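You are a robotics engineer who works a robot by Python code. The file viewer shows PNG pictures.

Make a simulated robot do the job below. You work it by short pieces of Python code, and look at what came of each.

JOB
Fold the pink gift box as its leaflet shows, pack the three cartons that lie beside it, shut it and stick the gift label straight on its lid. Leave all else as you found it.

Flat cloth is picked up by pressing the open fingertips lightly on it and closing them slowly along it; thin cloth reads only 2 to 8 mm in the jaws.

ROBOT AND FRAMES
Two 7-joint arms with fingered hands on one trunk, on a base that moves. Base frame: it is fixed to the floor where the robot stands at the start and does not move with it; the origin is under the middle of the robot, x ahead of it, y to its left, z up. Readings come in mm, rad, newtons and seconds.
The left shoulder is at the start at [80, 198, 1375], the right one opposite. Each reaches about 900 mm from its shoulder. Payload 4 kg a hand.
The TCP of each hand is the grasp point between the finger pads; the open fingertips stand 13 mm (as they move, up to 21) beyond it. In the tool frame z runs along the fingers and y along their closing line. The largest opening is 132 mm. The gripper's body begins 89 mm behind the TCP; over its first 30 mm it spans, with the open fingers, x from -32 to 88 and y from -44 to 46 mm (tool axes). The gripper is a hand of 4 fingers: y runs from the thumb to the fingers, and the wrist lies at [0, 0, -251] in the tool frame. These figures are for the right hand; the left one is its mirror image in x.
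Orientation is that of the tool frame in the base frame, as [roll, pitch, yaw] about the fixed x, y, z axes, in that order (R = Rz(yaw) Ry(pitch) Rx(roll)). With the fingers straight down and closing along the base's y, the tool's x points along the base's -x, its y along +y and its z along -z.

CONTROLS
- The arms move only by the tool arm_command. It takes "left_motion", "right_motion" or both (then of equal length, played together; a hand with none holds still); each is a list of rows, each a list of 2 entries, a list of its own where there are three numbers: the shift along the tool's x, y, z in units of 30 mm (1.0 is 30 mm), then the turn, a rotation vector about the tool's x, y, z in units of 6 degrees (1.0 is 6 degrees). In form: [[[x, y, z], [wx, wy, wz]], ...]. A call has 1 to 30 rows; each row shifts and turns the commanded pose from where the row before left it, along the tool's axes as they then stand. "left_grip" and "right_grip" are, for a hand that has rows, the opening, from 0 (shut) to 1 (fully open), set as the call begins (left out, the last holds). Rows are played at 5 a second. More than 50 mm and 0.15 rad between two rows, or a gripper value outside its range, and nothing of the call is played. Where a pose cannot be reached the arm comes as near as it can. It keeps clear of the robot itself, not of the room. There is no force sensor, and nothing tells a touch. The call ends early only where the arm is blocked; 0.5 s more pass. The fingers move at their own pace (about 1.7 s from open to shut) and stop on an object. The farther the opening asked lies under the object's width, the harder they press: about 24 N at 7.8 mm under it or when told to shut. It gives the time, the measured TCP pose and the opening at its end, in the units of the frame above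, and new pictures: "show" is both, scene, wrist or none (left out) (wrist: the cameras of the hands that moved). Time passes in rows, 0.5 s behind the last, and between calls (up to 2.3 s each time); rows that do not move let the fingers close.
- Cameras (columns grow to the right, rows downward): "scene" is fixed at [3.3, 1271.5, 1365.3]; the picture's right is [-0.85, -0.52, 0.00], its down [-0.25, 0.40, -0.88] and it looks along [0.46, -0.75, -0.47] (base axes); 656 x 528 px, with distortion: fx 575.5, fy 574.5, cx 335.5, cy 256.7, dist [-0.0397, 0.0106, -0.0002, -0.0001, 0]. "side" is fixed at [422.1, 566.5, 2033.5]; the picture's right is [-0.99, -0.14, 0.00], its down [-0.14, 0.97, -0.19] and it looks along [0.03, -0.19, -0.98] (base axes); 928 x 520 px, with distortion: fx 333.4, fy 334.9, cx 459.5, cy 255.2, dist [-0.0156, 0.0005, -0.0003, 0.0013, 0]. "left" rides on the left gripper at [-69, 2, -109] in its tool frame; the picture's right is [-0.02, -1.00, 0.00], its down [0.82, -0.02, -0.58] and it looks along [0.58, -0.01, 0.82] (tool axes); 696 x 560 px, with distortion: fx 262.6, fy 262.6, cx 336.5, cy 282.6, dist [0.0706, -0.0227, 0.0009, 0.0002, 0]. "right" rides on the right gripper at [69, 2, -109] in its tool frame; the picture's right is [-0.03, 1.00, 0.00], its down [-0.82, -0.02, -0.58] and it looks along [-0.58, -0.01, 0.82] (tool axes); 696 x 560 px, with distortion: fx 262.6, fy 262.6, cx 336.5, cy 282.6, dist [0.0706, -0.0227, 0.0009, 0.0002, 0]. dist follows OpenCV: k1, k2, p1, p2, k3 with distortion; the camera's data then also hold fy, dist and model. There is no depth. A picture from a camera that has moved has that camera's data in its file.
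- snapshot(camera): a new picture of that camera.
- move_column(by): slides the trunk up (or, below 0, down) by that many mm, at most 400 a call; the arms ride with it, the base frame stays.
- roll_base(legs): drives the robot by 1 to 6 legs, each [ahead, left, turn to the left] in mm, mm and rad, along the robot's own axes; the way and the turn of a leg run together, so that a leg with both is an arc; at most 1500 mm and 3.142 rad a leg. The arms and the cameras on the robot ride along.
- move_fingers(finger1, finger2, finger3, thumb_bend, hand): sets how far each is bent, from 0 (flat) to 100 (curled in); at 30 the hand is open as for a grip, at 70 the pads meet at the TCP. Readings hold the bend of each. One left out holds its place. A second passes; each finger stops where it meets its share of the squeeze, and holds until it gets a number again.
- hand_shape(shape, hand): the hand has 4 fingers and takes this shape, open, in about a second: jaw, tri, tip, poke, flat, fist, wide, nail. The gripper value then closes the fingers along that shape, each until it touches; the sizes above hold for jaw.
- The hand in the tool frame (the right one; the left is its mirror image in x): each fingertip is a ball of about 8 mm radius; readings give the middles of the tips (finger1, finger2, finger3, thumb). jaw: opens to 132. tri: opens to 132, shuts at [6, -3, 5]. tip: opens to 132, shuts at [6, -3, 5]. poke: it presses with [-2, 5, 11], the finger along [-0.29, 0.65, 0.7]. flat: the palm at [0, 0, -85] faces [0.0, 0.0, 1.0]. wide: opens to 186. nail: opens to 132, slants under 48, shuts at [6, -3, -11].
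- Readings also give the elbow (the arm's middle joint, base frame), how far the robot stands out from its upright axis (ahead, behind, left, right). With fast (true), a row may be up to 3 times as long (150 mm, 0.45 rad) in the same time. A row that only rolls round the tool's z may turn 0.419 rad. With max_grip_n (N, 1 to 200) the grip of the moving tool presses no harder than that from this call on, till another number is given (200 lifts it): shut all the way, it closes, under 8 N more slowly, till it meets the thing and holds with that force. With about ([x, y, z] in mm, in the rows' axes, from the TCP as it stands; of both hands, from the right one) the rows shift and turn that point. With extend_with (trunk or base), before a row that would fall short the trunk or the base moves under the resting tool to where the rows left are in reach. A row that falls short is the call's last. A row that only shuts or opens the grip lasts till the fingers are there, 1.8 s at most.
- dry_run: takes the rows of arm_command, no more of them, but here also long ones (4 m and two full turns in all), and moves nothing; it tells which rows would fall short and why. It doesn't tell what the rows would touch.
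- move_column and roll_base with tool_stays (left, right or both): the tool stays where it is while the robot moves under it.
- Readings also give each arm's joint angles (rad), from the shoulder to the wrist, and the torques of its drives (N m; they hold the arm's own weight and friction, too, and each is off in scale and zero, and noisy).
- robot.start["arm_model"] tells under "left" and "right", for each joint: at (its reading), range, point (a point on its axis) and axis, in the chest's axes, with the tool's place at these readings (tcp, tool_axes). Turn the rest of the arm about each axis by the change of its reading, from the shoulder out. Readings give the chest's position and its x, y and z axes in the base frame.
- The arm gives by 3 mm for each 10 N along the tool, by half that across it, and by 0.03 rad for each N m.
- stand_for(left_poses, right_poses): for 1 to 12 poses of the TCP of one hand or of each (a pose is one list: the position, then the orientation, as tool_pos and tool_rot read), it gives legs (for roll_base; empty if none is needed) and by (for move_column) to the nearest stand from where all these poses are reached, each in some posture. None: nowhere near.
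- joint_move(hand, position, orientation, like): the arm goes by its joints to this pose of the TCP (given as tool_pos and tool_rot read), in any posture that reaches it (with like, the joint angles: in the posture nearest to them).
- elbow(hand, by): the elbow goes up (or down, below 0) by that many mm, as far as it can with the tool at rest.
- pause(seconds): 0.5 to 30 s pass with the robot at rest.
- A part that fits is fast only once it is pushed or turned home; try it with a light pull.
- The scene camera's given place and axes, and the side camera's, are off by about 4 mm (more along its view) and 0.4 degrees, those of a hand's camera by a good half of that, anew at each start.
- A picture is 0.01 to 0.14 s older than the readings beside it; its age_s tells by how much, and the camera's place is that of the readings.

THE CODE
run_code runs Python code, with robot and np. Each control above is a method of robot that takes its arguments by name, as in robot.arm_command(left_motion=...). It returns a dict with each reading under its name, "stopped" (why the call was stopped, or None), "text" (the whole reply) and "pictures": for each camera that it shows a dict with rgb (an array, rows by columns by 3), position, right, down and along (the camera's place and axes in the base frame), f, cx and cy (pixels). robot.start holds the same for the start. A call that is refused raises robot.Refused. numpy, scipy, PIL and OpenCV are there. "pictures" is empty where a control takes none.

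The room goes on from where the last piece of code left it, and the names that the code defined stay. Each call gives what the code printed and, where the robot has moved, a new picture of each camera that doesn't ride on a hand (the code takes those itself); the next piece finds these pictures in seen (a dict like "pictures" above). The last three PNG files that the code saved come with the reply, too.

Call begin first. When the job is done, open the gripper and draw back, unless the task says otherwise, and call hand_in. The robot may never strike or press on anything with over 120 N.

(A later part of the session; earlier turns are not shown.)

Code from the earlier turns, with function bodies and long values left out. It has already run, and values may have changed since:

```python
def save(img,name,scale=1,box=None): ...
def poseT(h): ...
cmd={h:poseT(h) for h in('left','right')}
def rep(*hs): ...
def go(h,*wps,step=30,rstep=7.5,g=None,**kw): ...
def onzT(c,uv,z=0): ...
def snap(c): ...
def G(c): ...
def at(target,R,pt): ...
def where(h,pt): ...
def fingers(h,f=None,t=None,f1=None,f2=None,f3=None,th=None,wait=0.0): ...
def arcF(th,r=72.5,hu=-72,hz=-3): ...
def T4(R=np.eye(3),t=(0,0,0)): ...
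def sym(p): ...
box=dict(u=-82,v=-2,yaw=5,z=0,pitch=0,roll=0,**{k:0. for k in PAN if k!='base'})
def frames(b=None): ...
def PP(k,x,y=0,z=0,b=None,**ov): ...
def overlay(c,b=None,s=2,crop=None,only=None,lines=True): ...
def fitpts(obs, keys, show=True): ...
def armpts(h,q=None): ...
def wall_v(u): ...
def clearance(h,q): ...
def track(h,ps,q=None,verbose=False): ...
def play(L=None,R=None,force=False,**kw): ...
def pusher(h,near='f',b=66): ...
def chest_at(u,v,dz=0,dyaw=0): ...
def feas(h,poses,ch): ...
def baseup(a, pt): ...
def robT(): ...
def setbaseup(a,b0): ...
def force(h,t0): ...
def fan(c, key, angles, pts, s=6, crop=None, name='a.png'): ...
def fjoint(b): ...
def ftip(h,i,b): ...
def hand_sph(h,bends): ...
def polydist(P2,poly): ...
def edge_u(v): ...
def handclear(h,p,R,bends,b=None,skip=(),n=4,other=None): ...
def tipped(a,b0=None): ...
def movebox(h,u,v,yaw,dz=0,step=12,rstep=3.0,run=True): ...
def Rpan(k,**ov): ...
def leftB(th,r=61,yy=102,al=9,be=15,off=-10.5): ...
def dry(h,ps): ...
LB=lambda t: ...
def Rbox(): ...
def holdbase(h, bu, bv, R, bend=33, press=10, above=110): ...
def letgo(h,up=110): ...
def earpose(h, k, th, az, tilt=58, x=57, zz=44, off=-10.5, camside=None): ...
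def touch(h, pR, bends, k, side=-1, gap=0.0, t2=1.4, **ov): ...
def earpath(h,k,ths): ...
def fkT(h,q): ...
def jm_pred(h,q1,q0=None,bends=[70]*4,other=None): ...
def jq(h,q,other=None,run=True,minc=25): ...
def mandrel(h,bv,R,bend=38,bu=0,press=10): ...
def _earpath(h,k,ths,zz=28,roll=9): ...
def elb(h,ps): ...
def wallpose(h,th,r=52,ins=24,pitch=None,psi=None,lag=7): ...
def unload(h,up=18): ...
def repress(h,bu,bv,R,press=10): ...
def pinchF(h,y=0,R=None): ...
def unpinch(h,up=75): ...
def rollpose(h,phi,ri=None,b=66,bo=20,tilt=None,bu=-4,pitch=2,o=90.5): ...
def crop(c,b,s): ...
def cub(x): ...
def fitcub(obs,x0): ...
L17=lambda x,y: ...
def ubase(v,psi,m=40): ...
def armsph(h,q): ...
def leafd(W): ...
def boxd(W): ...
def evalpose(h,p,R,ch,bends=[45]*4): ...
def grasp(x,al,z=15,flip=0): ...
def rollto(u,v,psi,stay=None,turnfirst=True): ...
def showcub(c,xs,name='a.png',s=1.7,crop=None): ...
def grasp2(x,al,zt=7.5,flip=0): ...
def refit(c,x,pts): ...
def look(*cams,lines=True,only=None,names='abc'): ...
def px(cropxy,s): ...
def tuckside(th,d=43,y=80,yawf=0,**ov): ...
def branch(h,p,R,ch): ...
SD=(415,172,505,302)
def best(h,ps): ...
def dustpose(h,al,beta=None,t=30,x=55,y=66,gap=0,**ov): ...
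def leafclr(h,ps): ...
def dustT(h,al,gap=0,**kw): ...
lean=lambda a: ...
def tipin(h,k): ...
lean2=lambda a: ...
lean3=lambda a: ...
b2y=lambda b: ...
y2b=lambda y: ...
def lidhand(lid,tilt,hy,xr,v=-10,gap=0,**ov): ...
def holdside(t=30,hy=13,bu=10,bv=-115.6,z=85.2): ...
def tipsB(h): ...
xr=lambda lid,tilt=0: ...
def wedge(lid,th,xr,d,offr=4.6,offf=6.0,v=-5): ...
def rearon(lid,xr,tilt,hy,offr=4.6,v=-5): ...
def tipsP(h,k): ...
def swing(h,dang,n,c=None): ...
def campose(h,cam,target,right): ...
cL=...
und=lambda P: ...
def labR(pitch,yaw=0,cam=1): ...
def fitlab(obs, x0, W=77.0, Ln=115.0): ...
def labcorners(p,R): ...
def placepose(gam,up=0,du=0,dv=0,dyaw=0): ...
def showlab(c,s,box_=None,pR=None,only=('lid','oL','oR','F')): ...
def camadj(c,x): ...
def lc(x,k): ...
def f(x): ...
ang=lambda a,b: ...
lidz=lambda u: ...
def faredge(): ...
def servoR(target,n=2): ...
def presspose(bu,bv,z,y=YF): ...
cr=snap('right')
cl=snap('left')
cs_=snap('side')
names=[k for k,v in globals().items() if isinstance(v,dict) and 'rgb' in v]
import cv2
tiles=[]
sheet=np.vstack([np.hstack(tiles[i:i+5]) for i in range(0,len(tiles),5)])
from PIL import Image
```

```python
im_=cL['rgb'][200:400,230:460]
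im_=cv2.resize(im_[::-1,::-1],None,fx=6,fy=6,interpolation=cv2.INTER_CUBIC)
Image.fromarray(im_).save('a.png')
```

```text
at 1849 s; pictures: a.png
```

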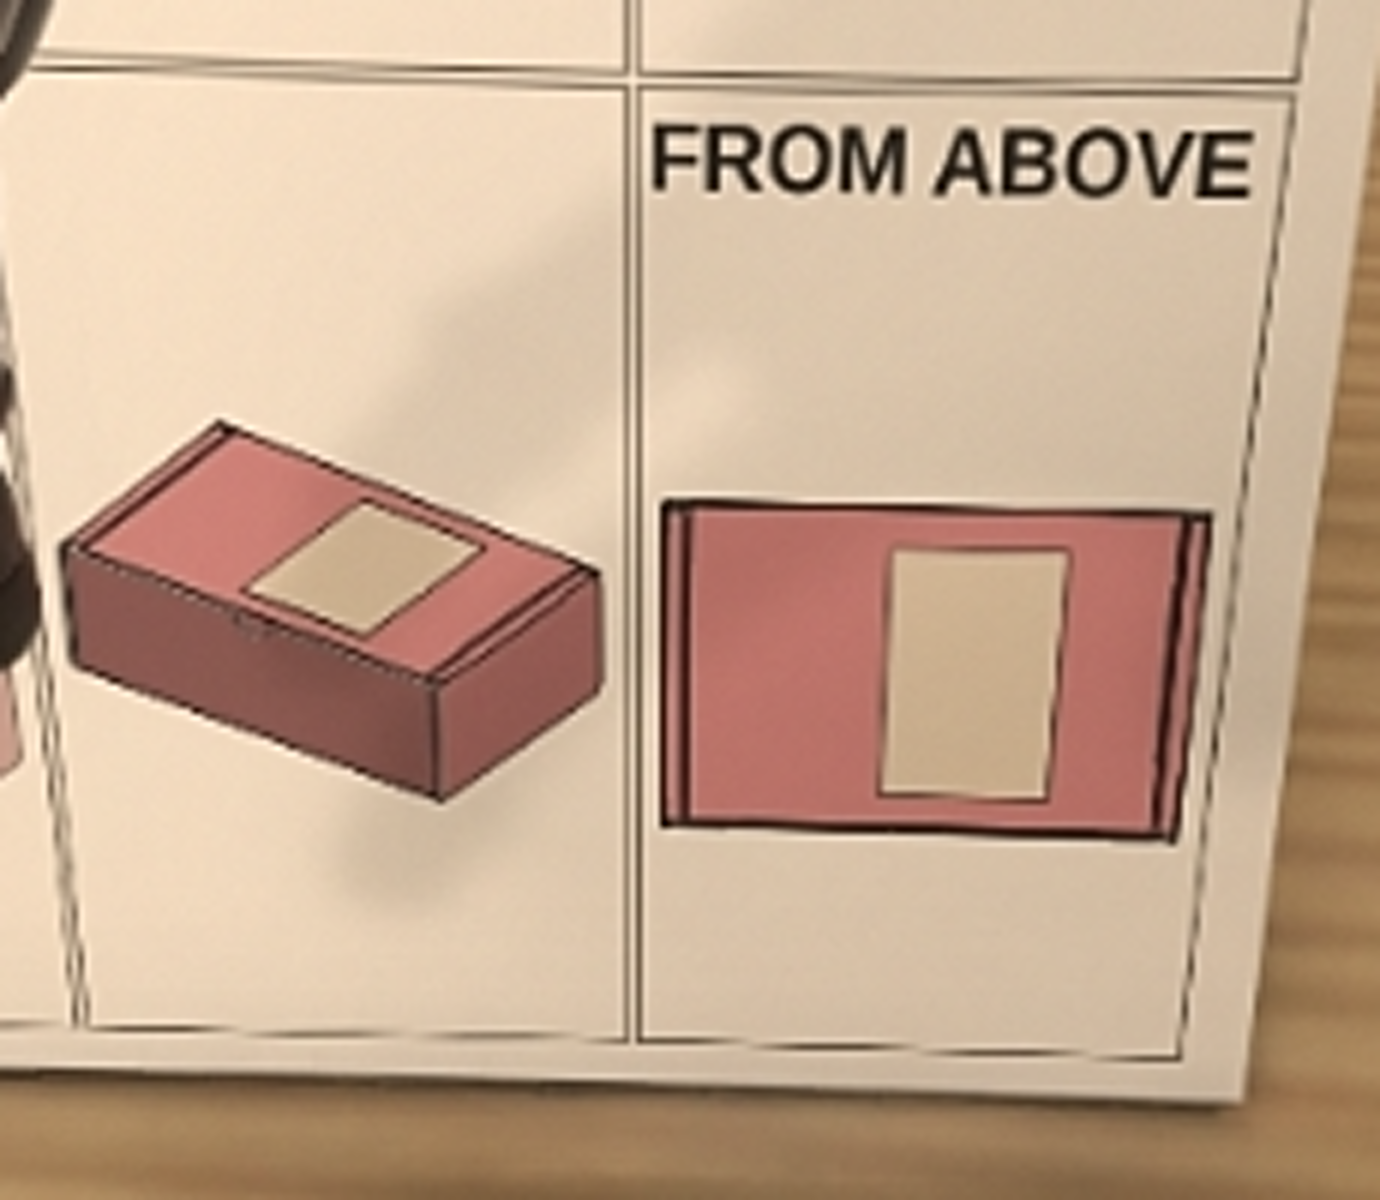

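```python
tg=placepose(22,up=0.8,du=0.5,dv=-0.3)
print(tg[0], poseT('right')[0], cmd['right'][0])
servoR(tg,n=1)
rep('right'); print(faredge())
```

```text
[-100.97  112.73  115.42] [-103.32  113.15  118.  ] [-99.8  110.98 119.49]
right p [-100.3  112.4  116.2] err [-2.9  1.8 -0.7] [-0.3  0.1  0.3] q [-0.55 -0.68  1.16  1.22 -0.15 -0.69  0.53] w 0.1 [71.0, 71.0, 71.0, 72.0]
{'NL': array([-48. ,  17.6, 118.8]), 'NR': array([-47.9, -59.4, 119. ]), 'FL': array([58.6, 17.7, 75.7]), 'FR': array([ 58.7, -59.3,  75.8])}
at 1850 s; pictures: scene, side
```

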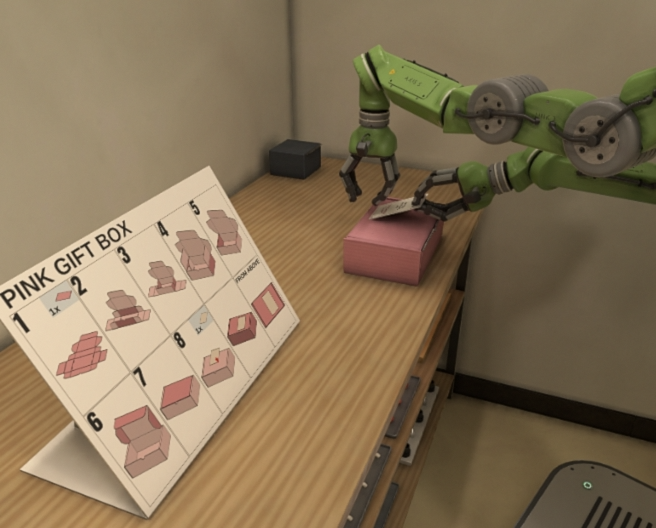

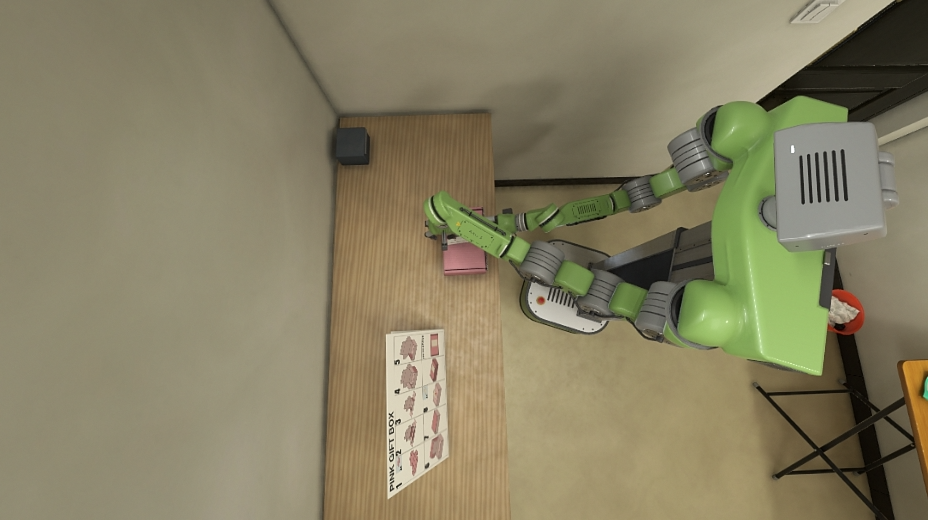

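```python
cr=snap('right'); cl=snap('left')
save(showlab(cr,5,(280,110,400,260)),'a.png'); save(showlab(cl,4,(150,140,400,370)),'b.png')
print(lidz(57.5))
```

```text
74.23750000000001
at 1850 s; pictures: a.png, b.png
```

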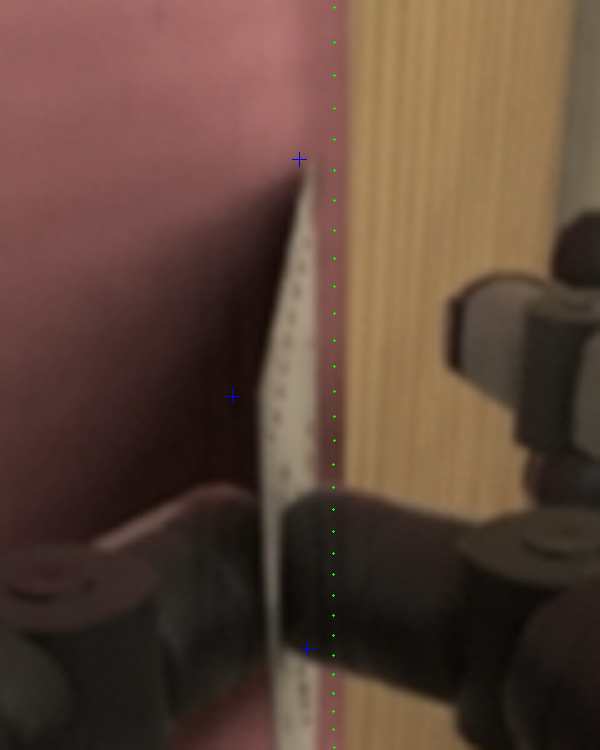

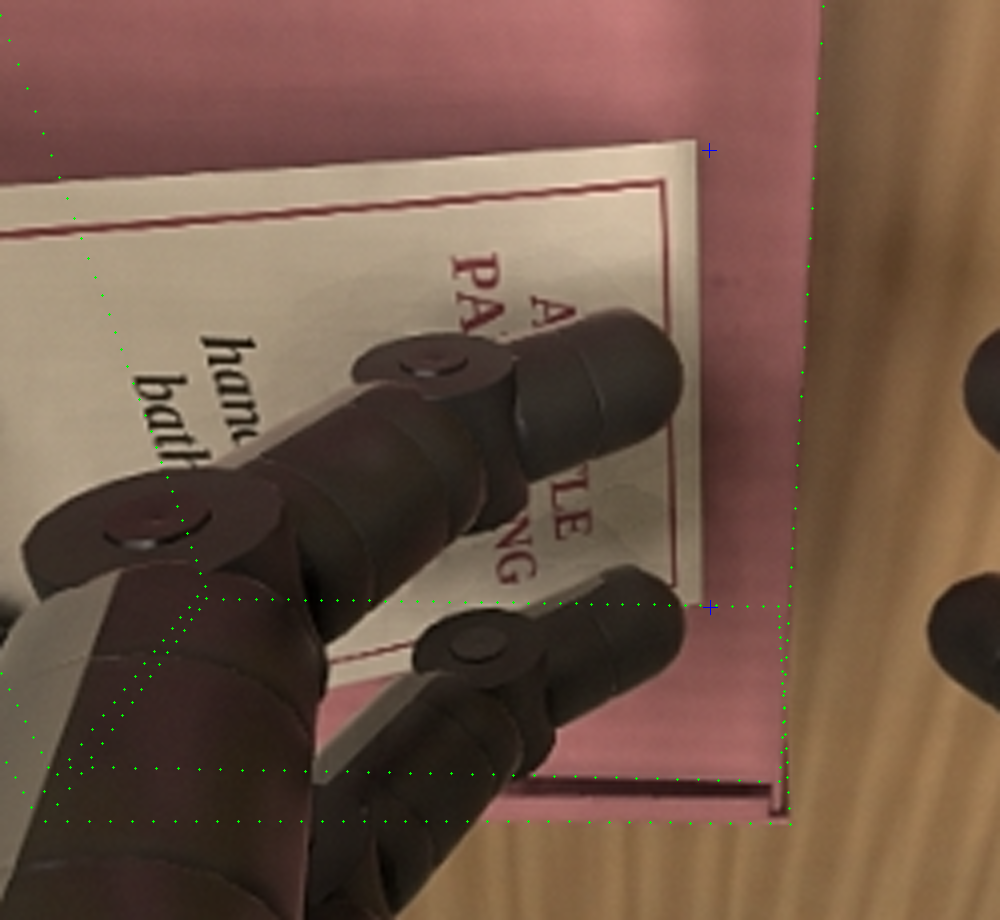

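```python
def toB(p): 
    return Rbox().T@(np.array(p)-np.array([box['u'],box['v'],box['z']]))
def cp(c,x,y,s,b,z):
    uv=(b[0]+(x+0.5)/s-0.5,b[1]+(y+0.5)/s-0.5)
    return toB(onzT(c,uv,z))
b_=(150,140,400,370)
for n,(x,y) in dict(FL=(696,140),FR=(702,605),back1=(822,10),back2=(816,140),back3=(795,605),backR=(789,820),lidR1=(770,783),lidR2=(520,775)).items():
    print(n,cp(cl,x,y,4,b_,74.6).round(1))
```

```text
FL [56.8 18.7 74.6]
FR [ 57.2 -59.8  74.6]
back1 [72.7 34.1 74.6]
back2 [72.9 19.  74.6]
back3 [ 73.9 -59.5  74.6]
backR [  75.3 -115.8   74.6]
lidR1 [  70.9 -104.9   74.6]
lidR2 [  20.5 -103.4   74.6]
at 1850 s; pictures: none, as the robot has not moved
```

```python
p,R=cmd['left']
go('left',(p+np.array([0.5,-2.0,-20]),R),step=7)
robot.pause(seconds=0.5); rep('left'); print(tipsB('left'))
```

```text
left p [  3.2 110.   94.8] err [-2.4  0.9  2.7] [-0.2 -0.2 -0. ] q [-0.2   0.71  0.59  0.39  0.7  -2.08 -1.89] w 33.7 [66.0, 66.0, 54.0, 54.0]
[[ 49.7  -3.6  89.5]
 [ 48.3 -39.6  90.4]
 [ 98.3 -39.1  90.3]
 [ 97.4  -2.7  89. ]]
at 1852 s; pictures: scene, side
```

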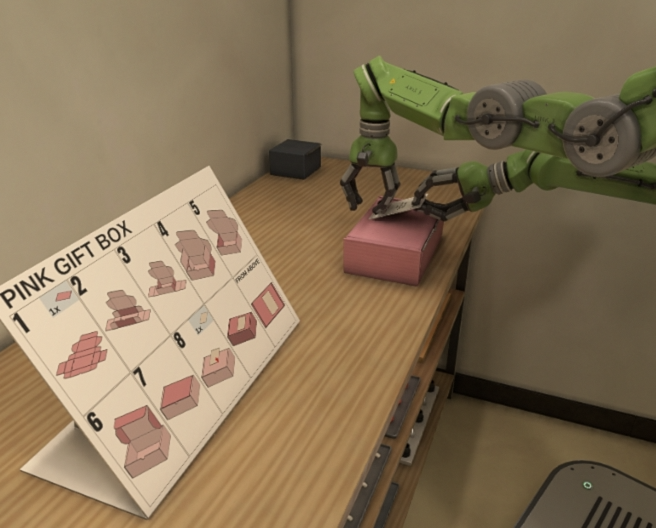

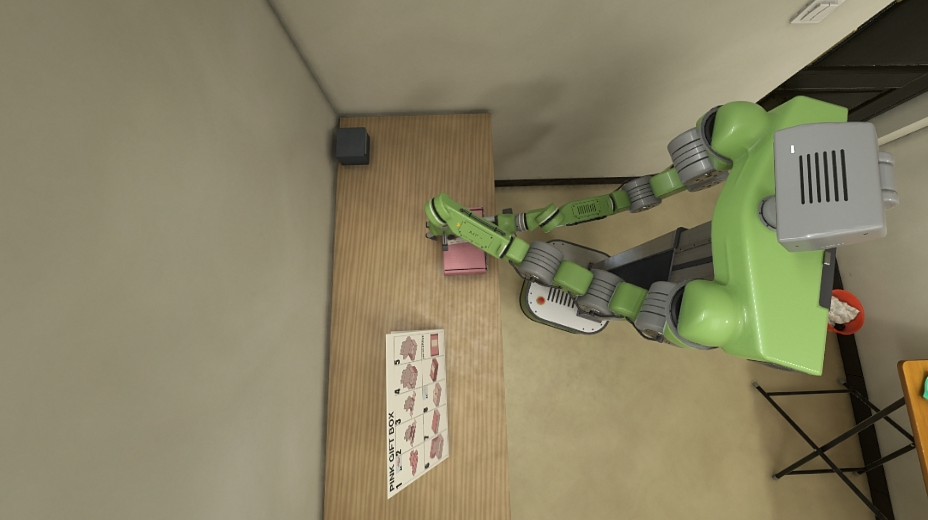

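```python
p,R=cmd['left']
go('left',(p+np.array([2.5,0.7,-6]),R),step=3)
robot.pause(seconds=0.5); rep(); print(tipsB('left')); print(faredge())
cr=snap('right'); cl=snap('left')
save(showlab(cr,5,(280,110,440,260)),'a.png'); save(showlab(cl,4,(150,140,400,370)),'b.png')
```

```text
left p [  7.  111.3  91.7] err [-1.1  1.6  5.6] [-0.3 -0.4 -0.1] q [-0.2   0.73  0.56  0.38  0.69 -2.05 -1.9 ] w 33.2 [66.0, 67.0, 54.0, 54.0]
right p [-100.4  112.4  116.1] err [-3.   1.8 -0.8] [-0.1  0.1  0.1] q [-0.55 -0.68  1.16  1.21 -0.14 -0.69  0.53] w 0.1 [71.0, 71.0, 71.0, 72.0]
[[ 52.7  -1.8  85.9]
 [ 54.6 -37.3  85.2]
 [102.1 -37.8  87.3]
 [101.3  -1.4  86. ]]
{'NL': array([-48. ,  17.7, 118.9]), 'NR': array([-48.1, -59.3, 118.8]), 'FL': array([58.6, 17.6, 75.7]), 'FR': array([ 58.5, -59.4,  75.6])}
at 1853 s; pictures: scene, side, a.png, b.png
```

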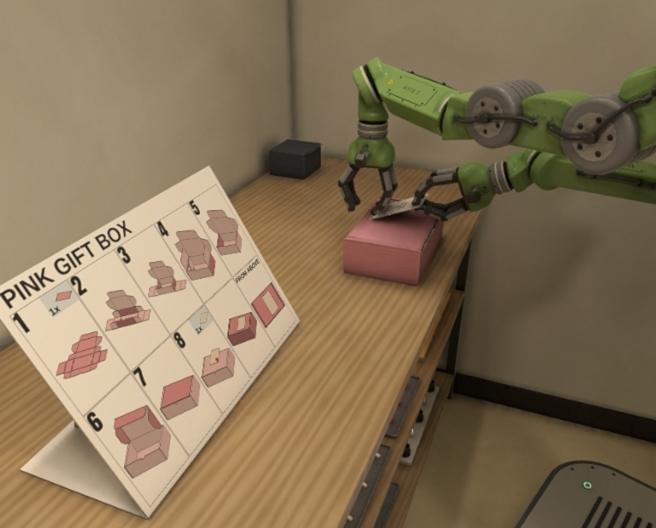

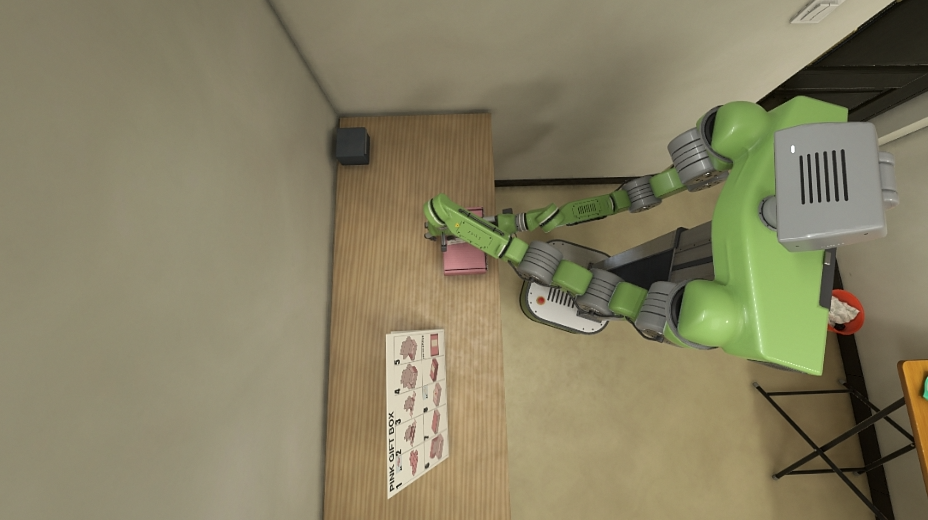

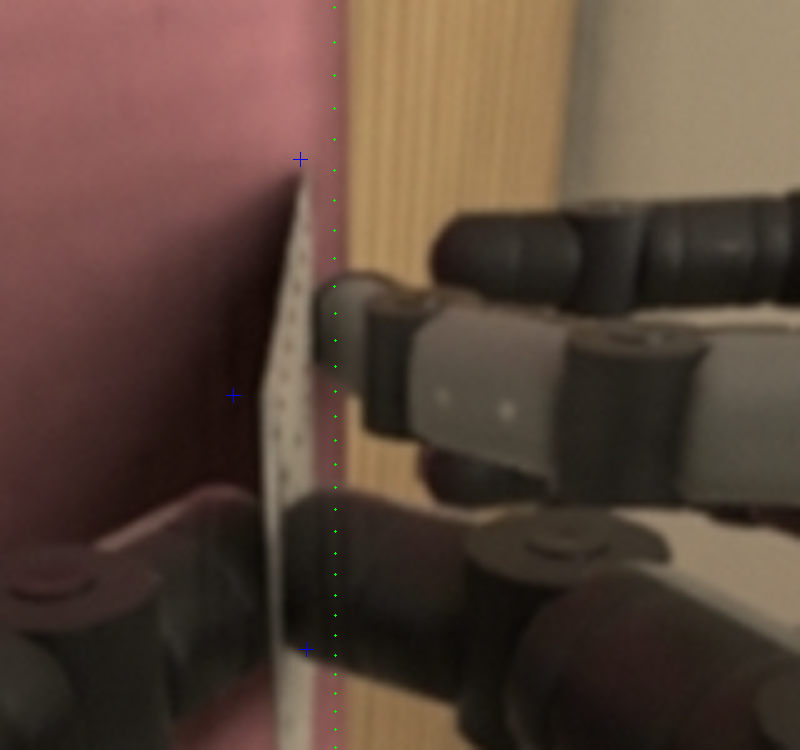

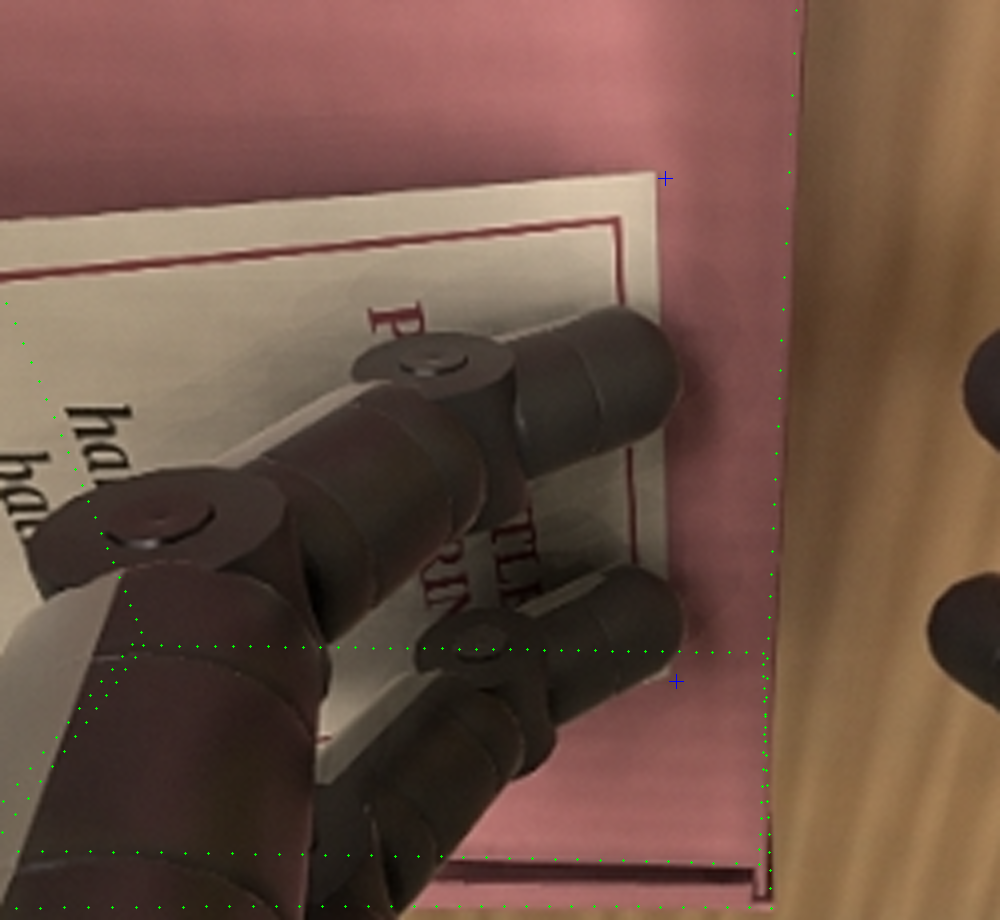

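```python
fingers('right',f1=60,f2=60,f3=70,th=70)
rep(); print(tipsB('right')); print(tipsB('left'))
cr=snap('right'); cl=snap('left')
save(showlab(cr,3,(200,80,500,380)),'a.png'); save(showlab(cl,3,(0,120,400,400)),'b.png')
```

```text
left p [  8.6 111.9  90.8] err [0.6 2.2 4.7] [-0.3 -0.4 -0.1] q [-0.2   0.73  0.56  0.38  0.69 -2.05 -1.9 ] w 34.5 [66.0, 66.0, 54.0, 54.0]
right p [-100.2  112.3  116.1] err [-2.8  1.8 -0.8] [-0.4  0.2  0.3] q [-0.55 -0.68  1.16  1.21 -0.15 -0.69  0.53] w 15.8 [61.0, 61.0, 70.0, 70.0]
[[-26.6  -1.2 134.7]
 [-26.2 -37.5 134.6]
 [-37.9 -38.  108. ]
 [-39.3  -1.  107.3]]
[[ 53.5  -1.5  86. ]
 [ 53.7 -37.2  85.4]
 [103.7 -37.2  86.4]
 [102.9  -0.8  85.1]]
at 1854 s; pictures: scene, side, a.png, b.png
```

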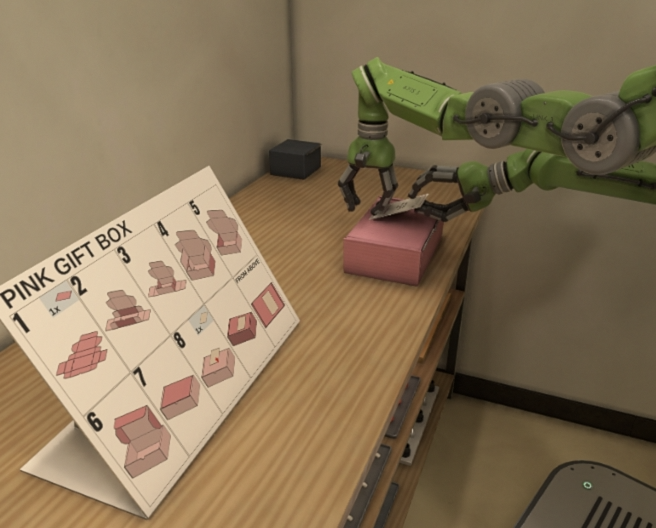

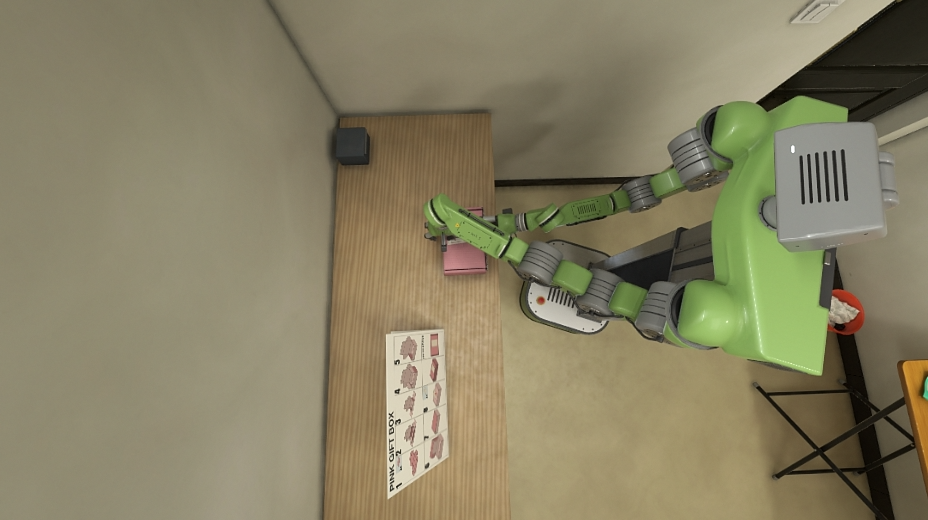

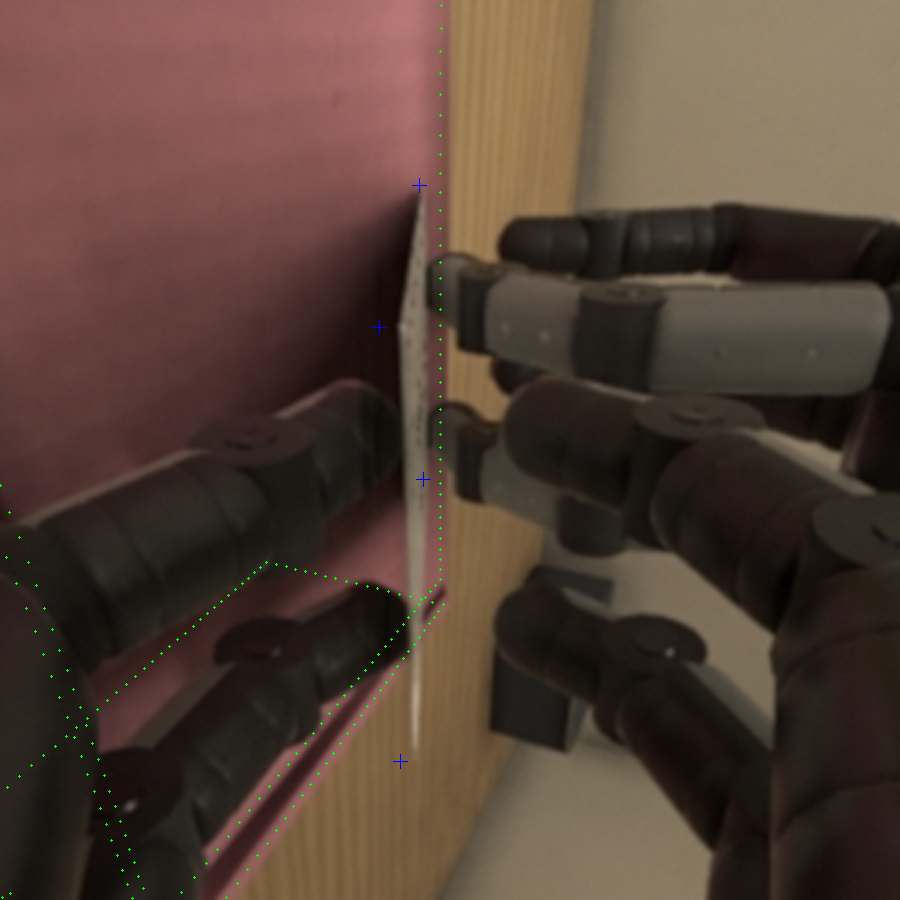

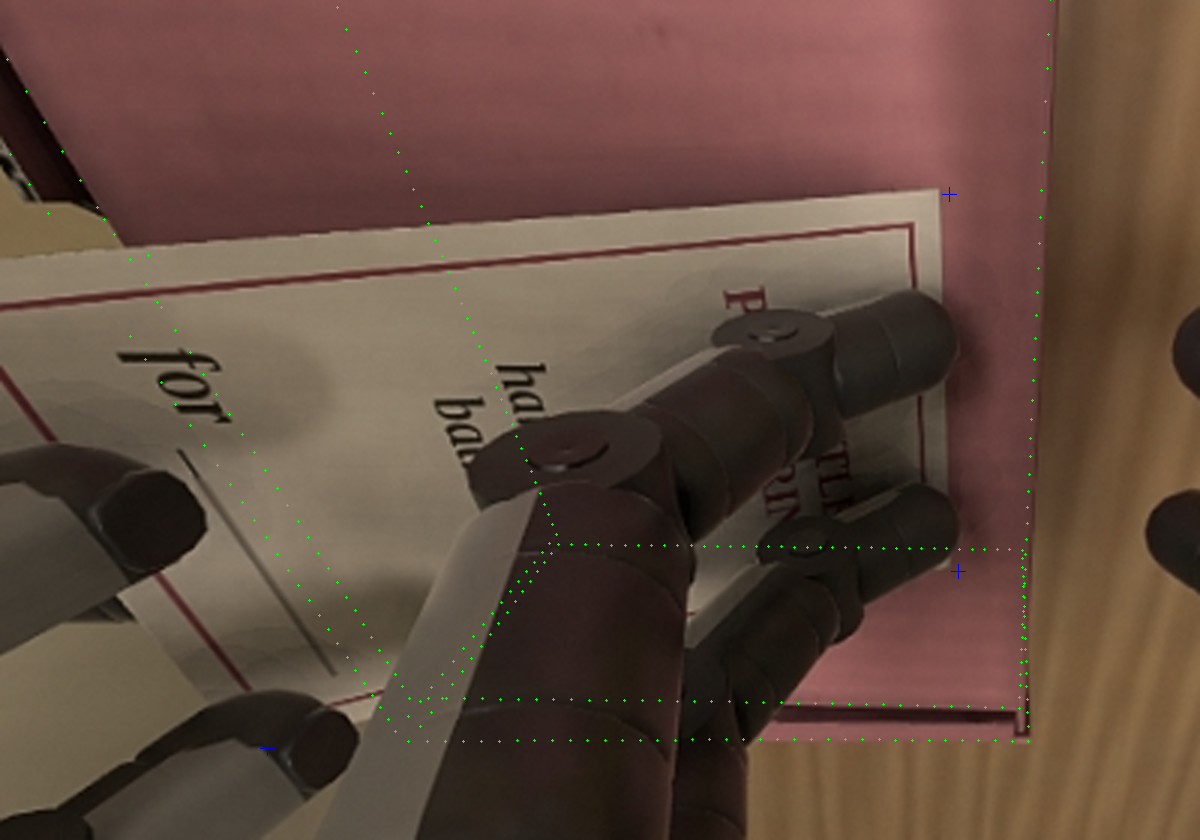

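```python
p,R=cmd['left']
go('left',(p+np.array([-0.5,0,-1.0]),R),step=3)
p,R=cmd['right']
go('right',(p+np.array([-12,0,0]),R),step=2.5)
rep(); print(tipsB('right')); print(tipsB('left'))
cr=snap('right'); cl=snap('left')
save(crop(cr,(200,80,500,380),3),'a.png'); save(crop(cl,(0,120,400,400),3),'b.png')
```

```text
left p [  7.1 111.6  91.2] err [-0.5  1.9  6.1] [-0.3 -0.4 -0.1] q [-0.2   0.73  0.56  0.38  0.69 -2.05 -1.9 ] w 34.0 [66.0, 66.0, 54.0, 54.0]
right p [-112.2  112.2  116.2] err [-2.7  1.7 -0.7] [-0.4  0.2  0.3] q [-0.56 -0.72  1.17  1.25 -0.16 -0.69  0.55] w 16.4 [61.0, 61.0, 70.0, 70.0]
[[-38.5  -1.3 134.8]
 [-38.2 -37.6 134.7]
 [-49.8 -38.2 108.1]
 [-51.2  -1.2 107.4]]
[[ 51.9  -1.8  86.4]
 [ 52.2 -37.5  85.8]
 [102.2 -37.5  86.9]
 [101.3  -1.1  85.5]]
at 1856 s; pictures: scene, side, a.png, b.png
```

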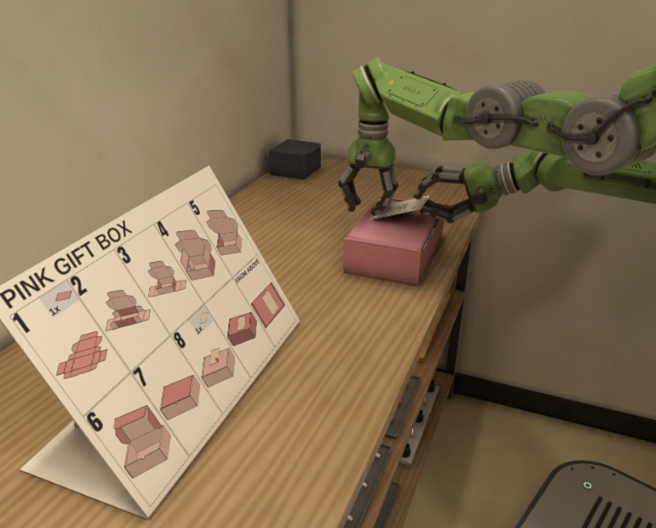

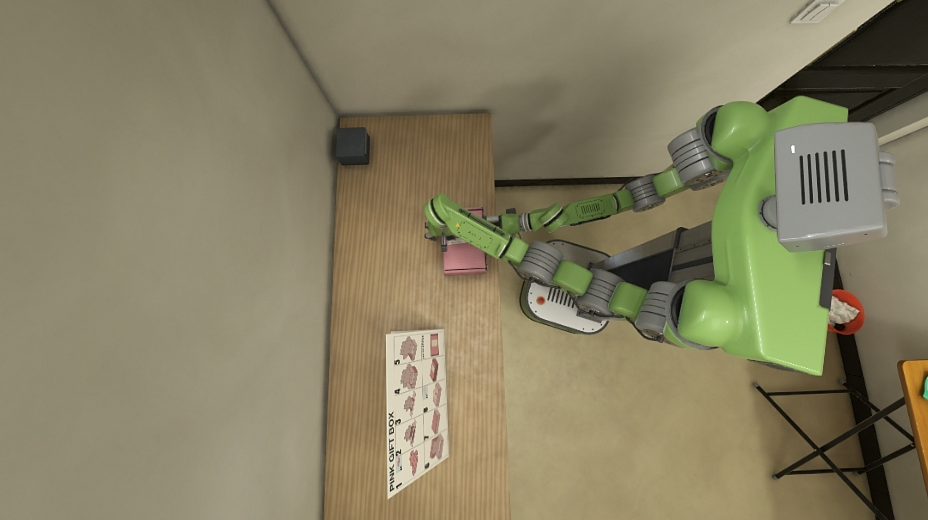

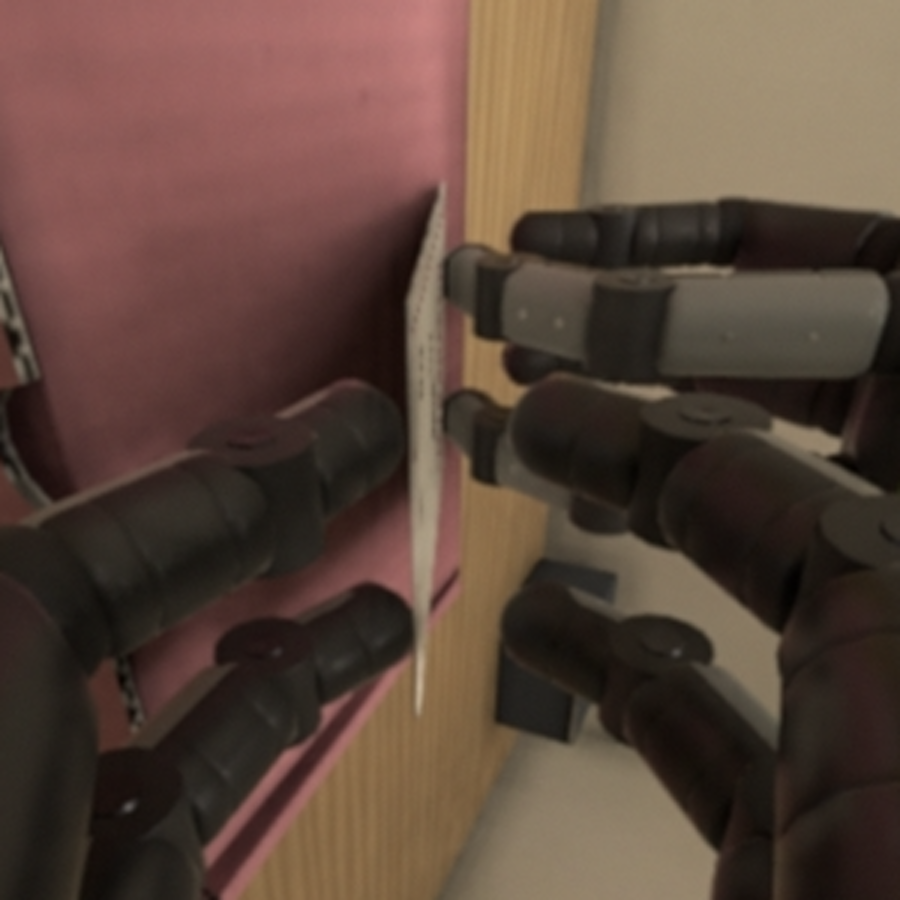

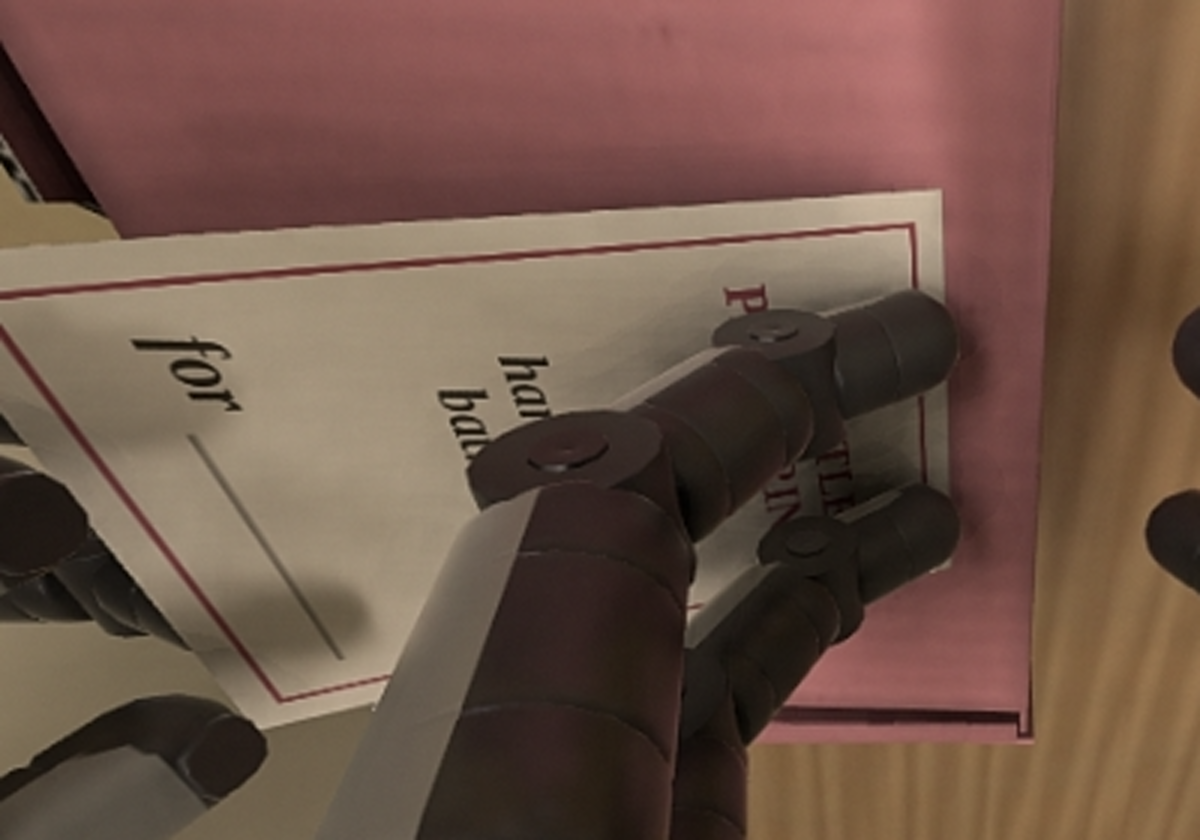

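```python
p,R=cmd['right']
go('right',(p+np.array([-8,0,-2]),R),(p+np.array([-28,0,-2]),R),step=2.0)
robot.pause(seconds=0.5)
rep(); print(tipsB('right')); print(tipsB('left'))
cr=snap('right'); cl=snap('left')
save(crop(cr,(150,40,500,380),3),'a.png'); save(crop(cl,(0,120,400,400),3),'b.png')
```

```text
left p [  6.7 111.5  90.5] err [-0.9  1.7  5.4] [-0.1 -0.3 -0.2] q [-0.2   0.73  0.56  0.38  0.69 -2.05 -1.9 ] w 36.9 [64.0, 66.0, 54.0, 54.0]
right p [-139.   113.   115.1] err [-1.6  2.5  0.2] [-0.4  0.2  0.3] q [-0.58 -0.83  1.17  1.35 -0.2  -0.69  0.59] w 17.4 [60.0, 60.0, 70.0, 70.0]
[[-64.   -1.  134.3]
 [-64.2 -35.9 134.4]
 [-77.3 -37.5 105.9]
 [-78.1  -0.5 106.3]]
[[ 48.6  -1.2  85. ]
 [ 52.9 -37.6  85.3]
 [101.8 -37.7  86. ]
 [101.   -1.3  84.9]]
at 1860 s; pictures: scene, side, a.png, b.png
```

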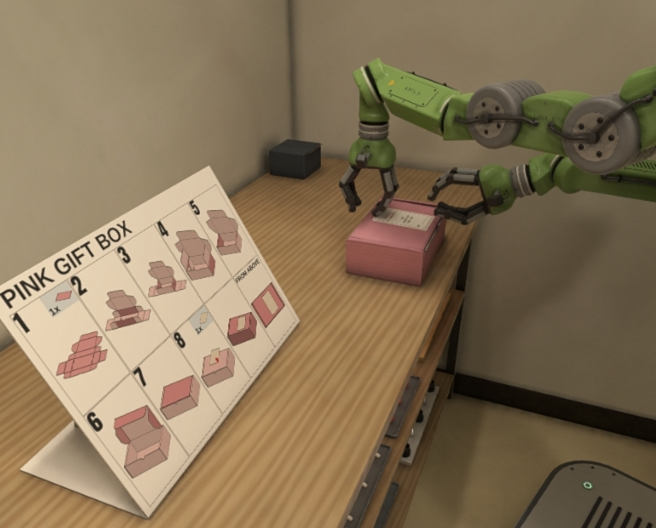

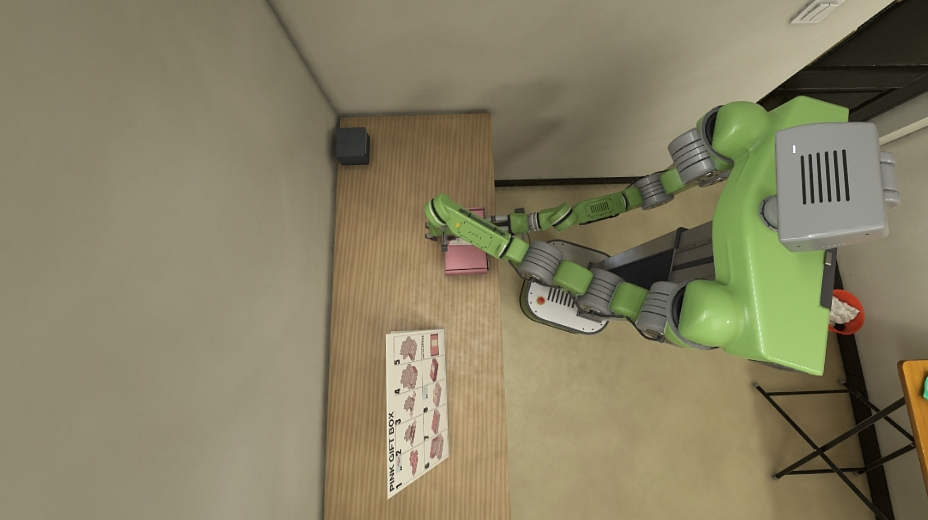

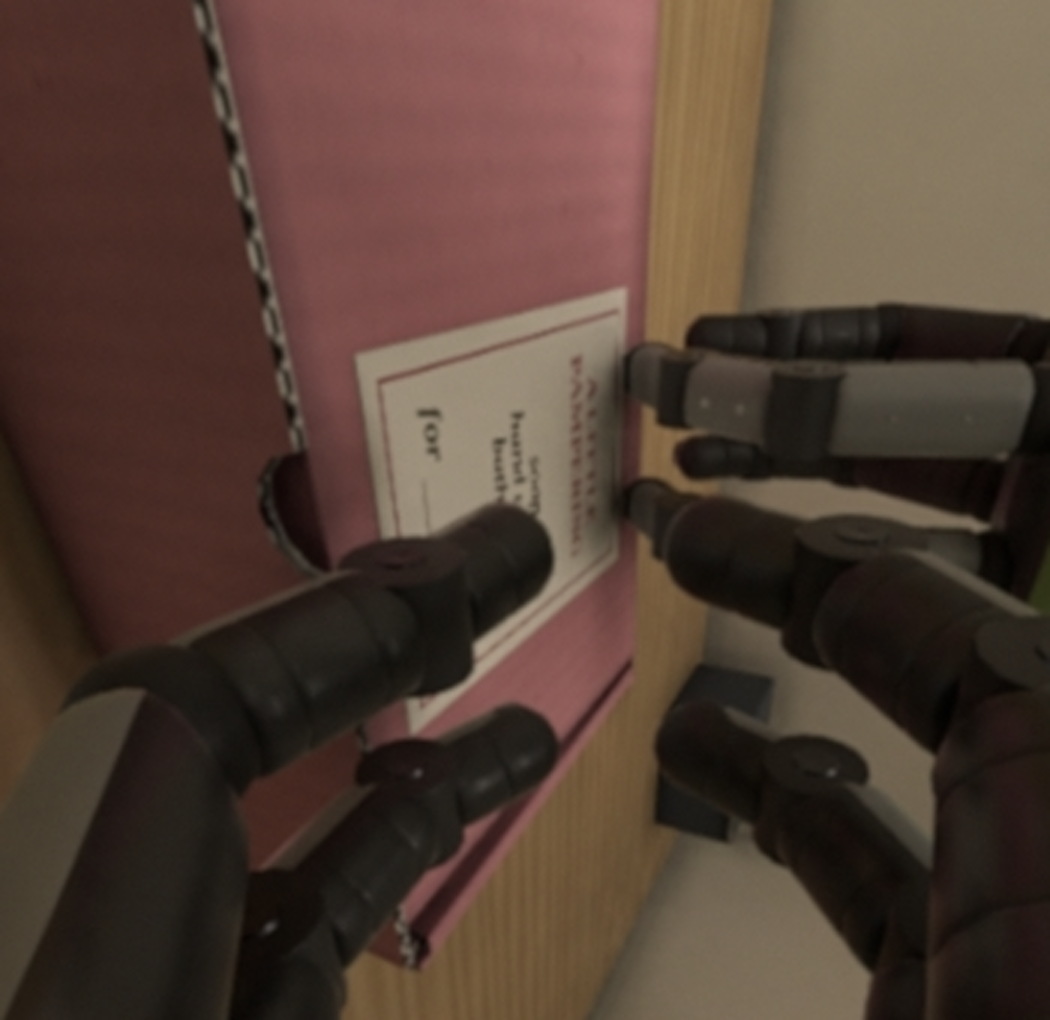

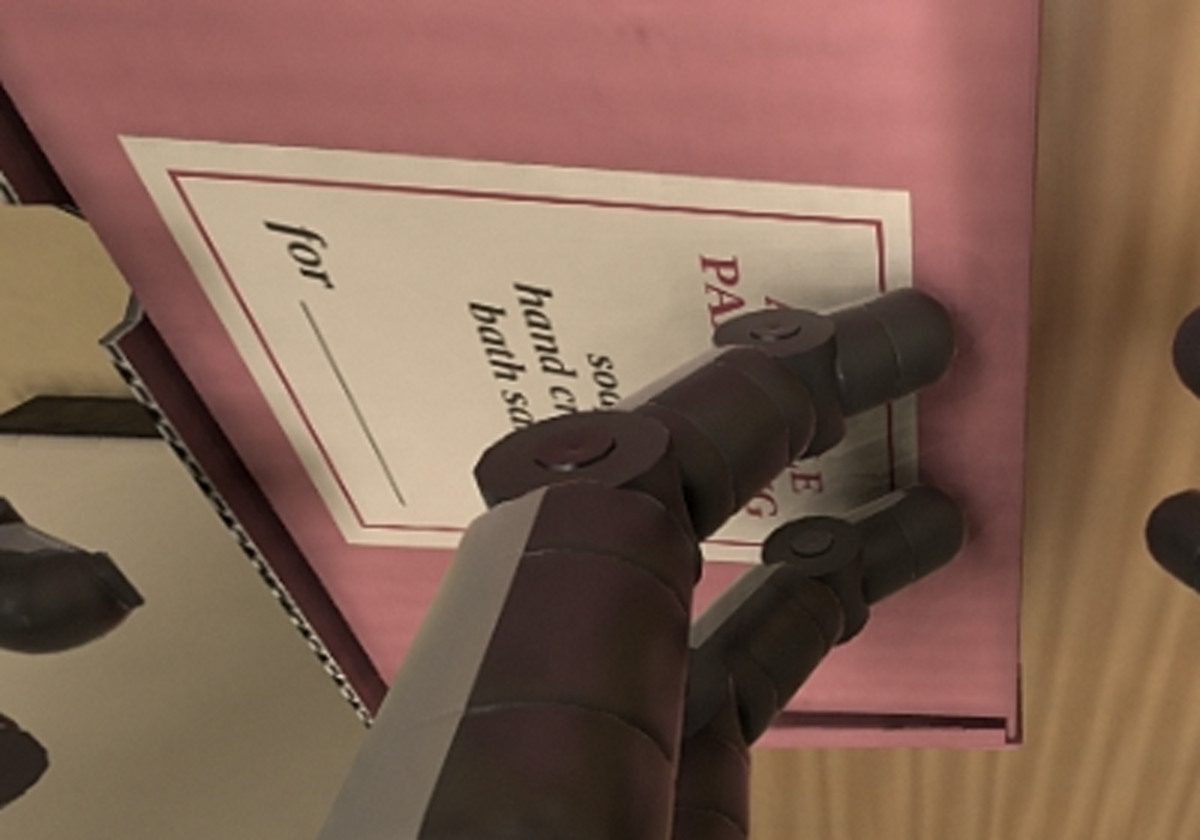

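```python
b_=(0,120,400,400)
pts=dict(NL=(119,135),FL=(909,191),FRish=(918,485),NR=(347,543),Redge=(750,562),back1=(1042,5),back2=(1030,300),back3=(1021,600),backR=(1021,742),lidR1=(1005,717),lidR2=(778,712),outR=(770,745),front1=(2,85),front2=(386,688))
M={}
for n,(x,y) in pts.items():
    z=74.4 if x>700 else 72.8
    M[n]=cp(cl,x,y,3,b_,z); print(n,M[n].round(1))
ang=lambda a,b: np.degrees(np.arctan2(*(M[b]-M[a])[[1,0]]))
print('label left edge',ang('NL','FL'),'right edge',ang('NR','Redge'),'far',ang('FRish','FL')-90,'near',ang('NR','NL')-90)
print('box back',ang('back3','back1')-90,'lid front',ang('front2','front1')-90,'lid right',ang('lidR2','lidR1'))
```

```text
NL [-64.6  20.6  72.8]
FL [49.6 17.2 74.4]
FRish [ 48.3 -38.2  74.4]
NR [-67.2 -56.   72.8]
Redge [ 12.4 -58.6  74.4]
back1 [69.1 41.5 74.4]
back2 [68.9  0.1 74.4]
back3 [ 69.4 -68.5  74.4]
backR [  70.7 -117.    74.4]
lidR1 [  66.5 -107.5   74.4]
lidR2 [  11.3 -106.3   74.4]
outR [   7.6 -118.9   74.4]
front1 [-77.1  27.   72.8]
front2 [-77.7 -99.6  72.8]
label left edge -1.7293189798027335 right edge -1.9127486186017026 far -1.392302311086965 near -1.9630501249685466
box back 0.15687572723768994 lid front -0.27502677386078744 lid right -1.214795032418146
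at 1860 s; pictures: none, as the robot has not moved
```

```python
p,R=cmd['left']
go('left',(p+np.array([0,0,12]),R),step=4)
p,R=cmd['left']
go('left',(p+np.array([-10,-10,50]),R),step=15)
fingers('left',f1=30,f2=30,f3=30,th=30)
rep()
cl=snap('left'); save(crop(cl,(100,60,500,420),3),'a.png')
```

```text
left p [ -3.8 102.1 147.9] err [-1.4  2.4  0.8] [-0.2 -0.3 -0.2] q [-0.22  0.71  0.74  0.33  0.79 -2.22 -1.78] w 108.4 [38.0, 39.0, 39.0, 36.0]
right p [-140.2  112.6  114.8] err [-2.8  2.  -0.1] [-0.3  0.2  0.3] q [-0.58 -0.83  1.17  1.35 -0.19 -0.69  0.58] w 17.4 [60.0, 60.0, 70.0, 70.0]
at 1864 s; pictures: scene, side, a.png
```

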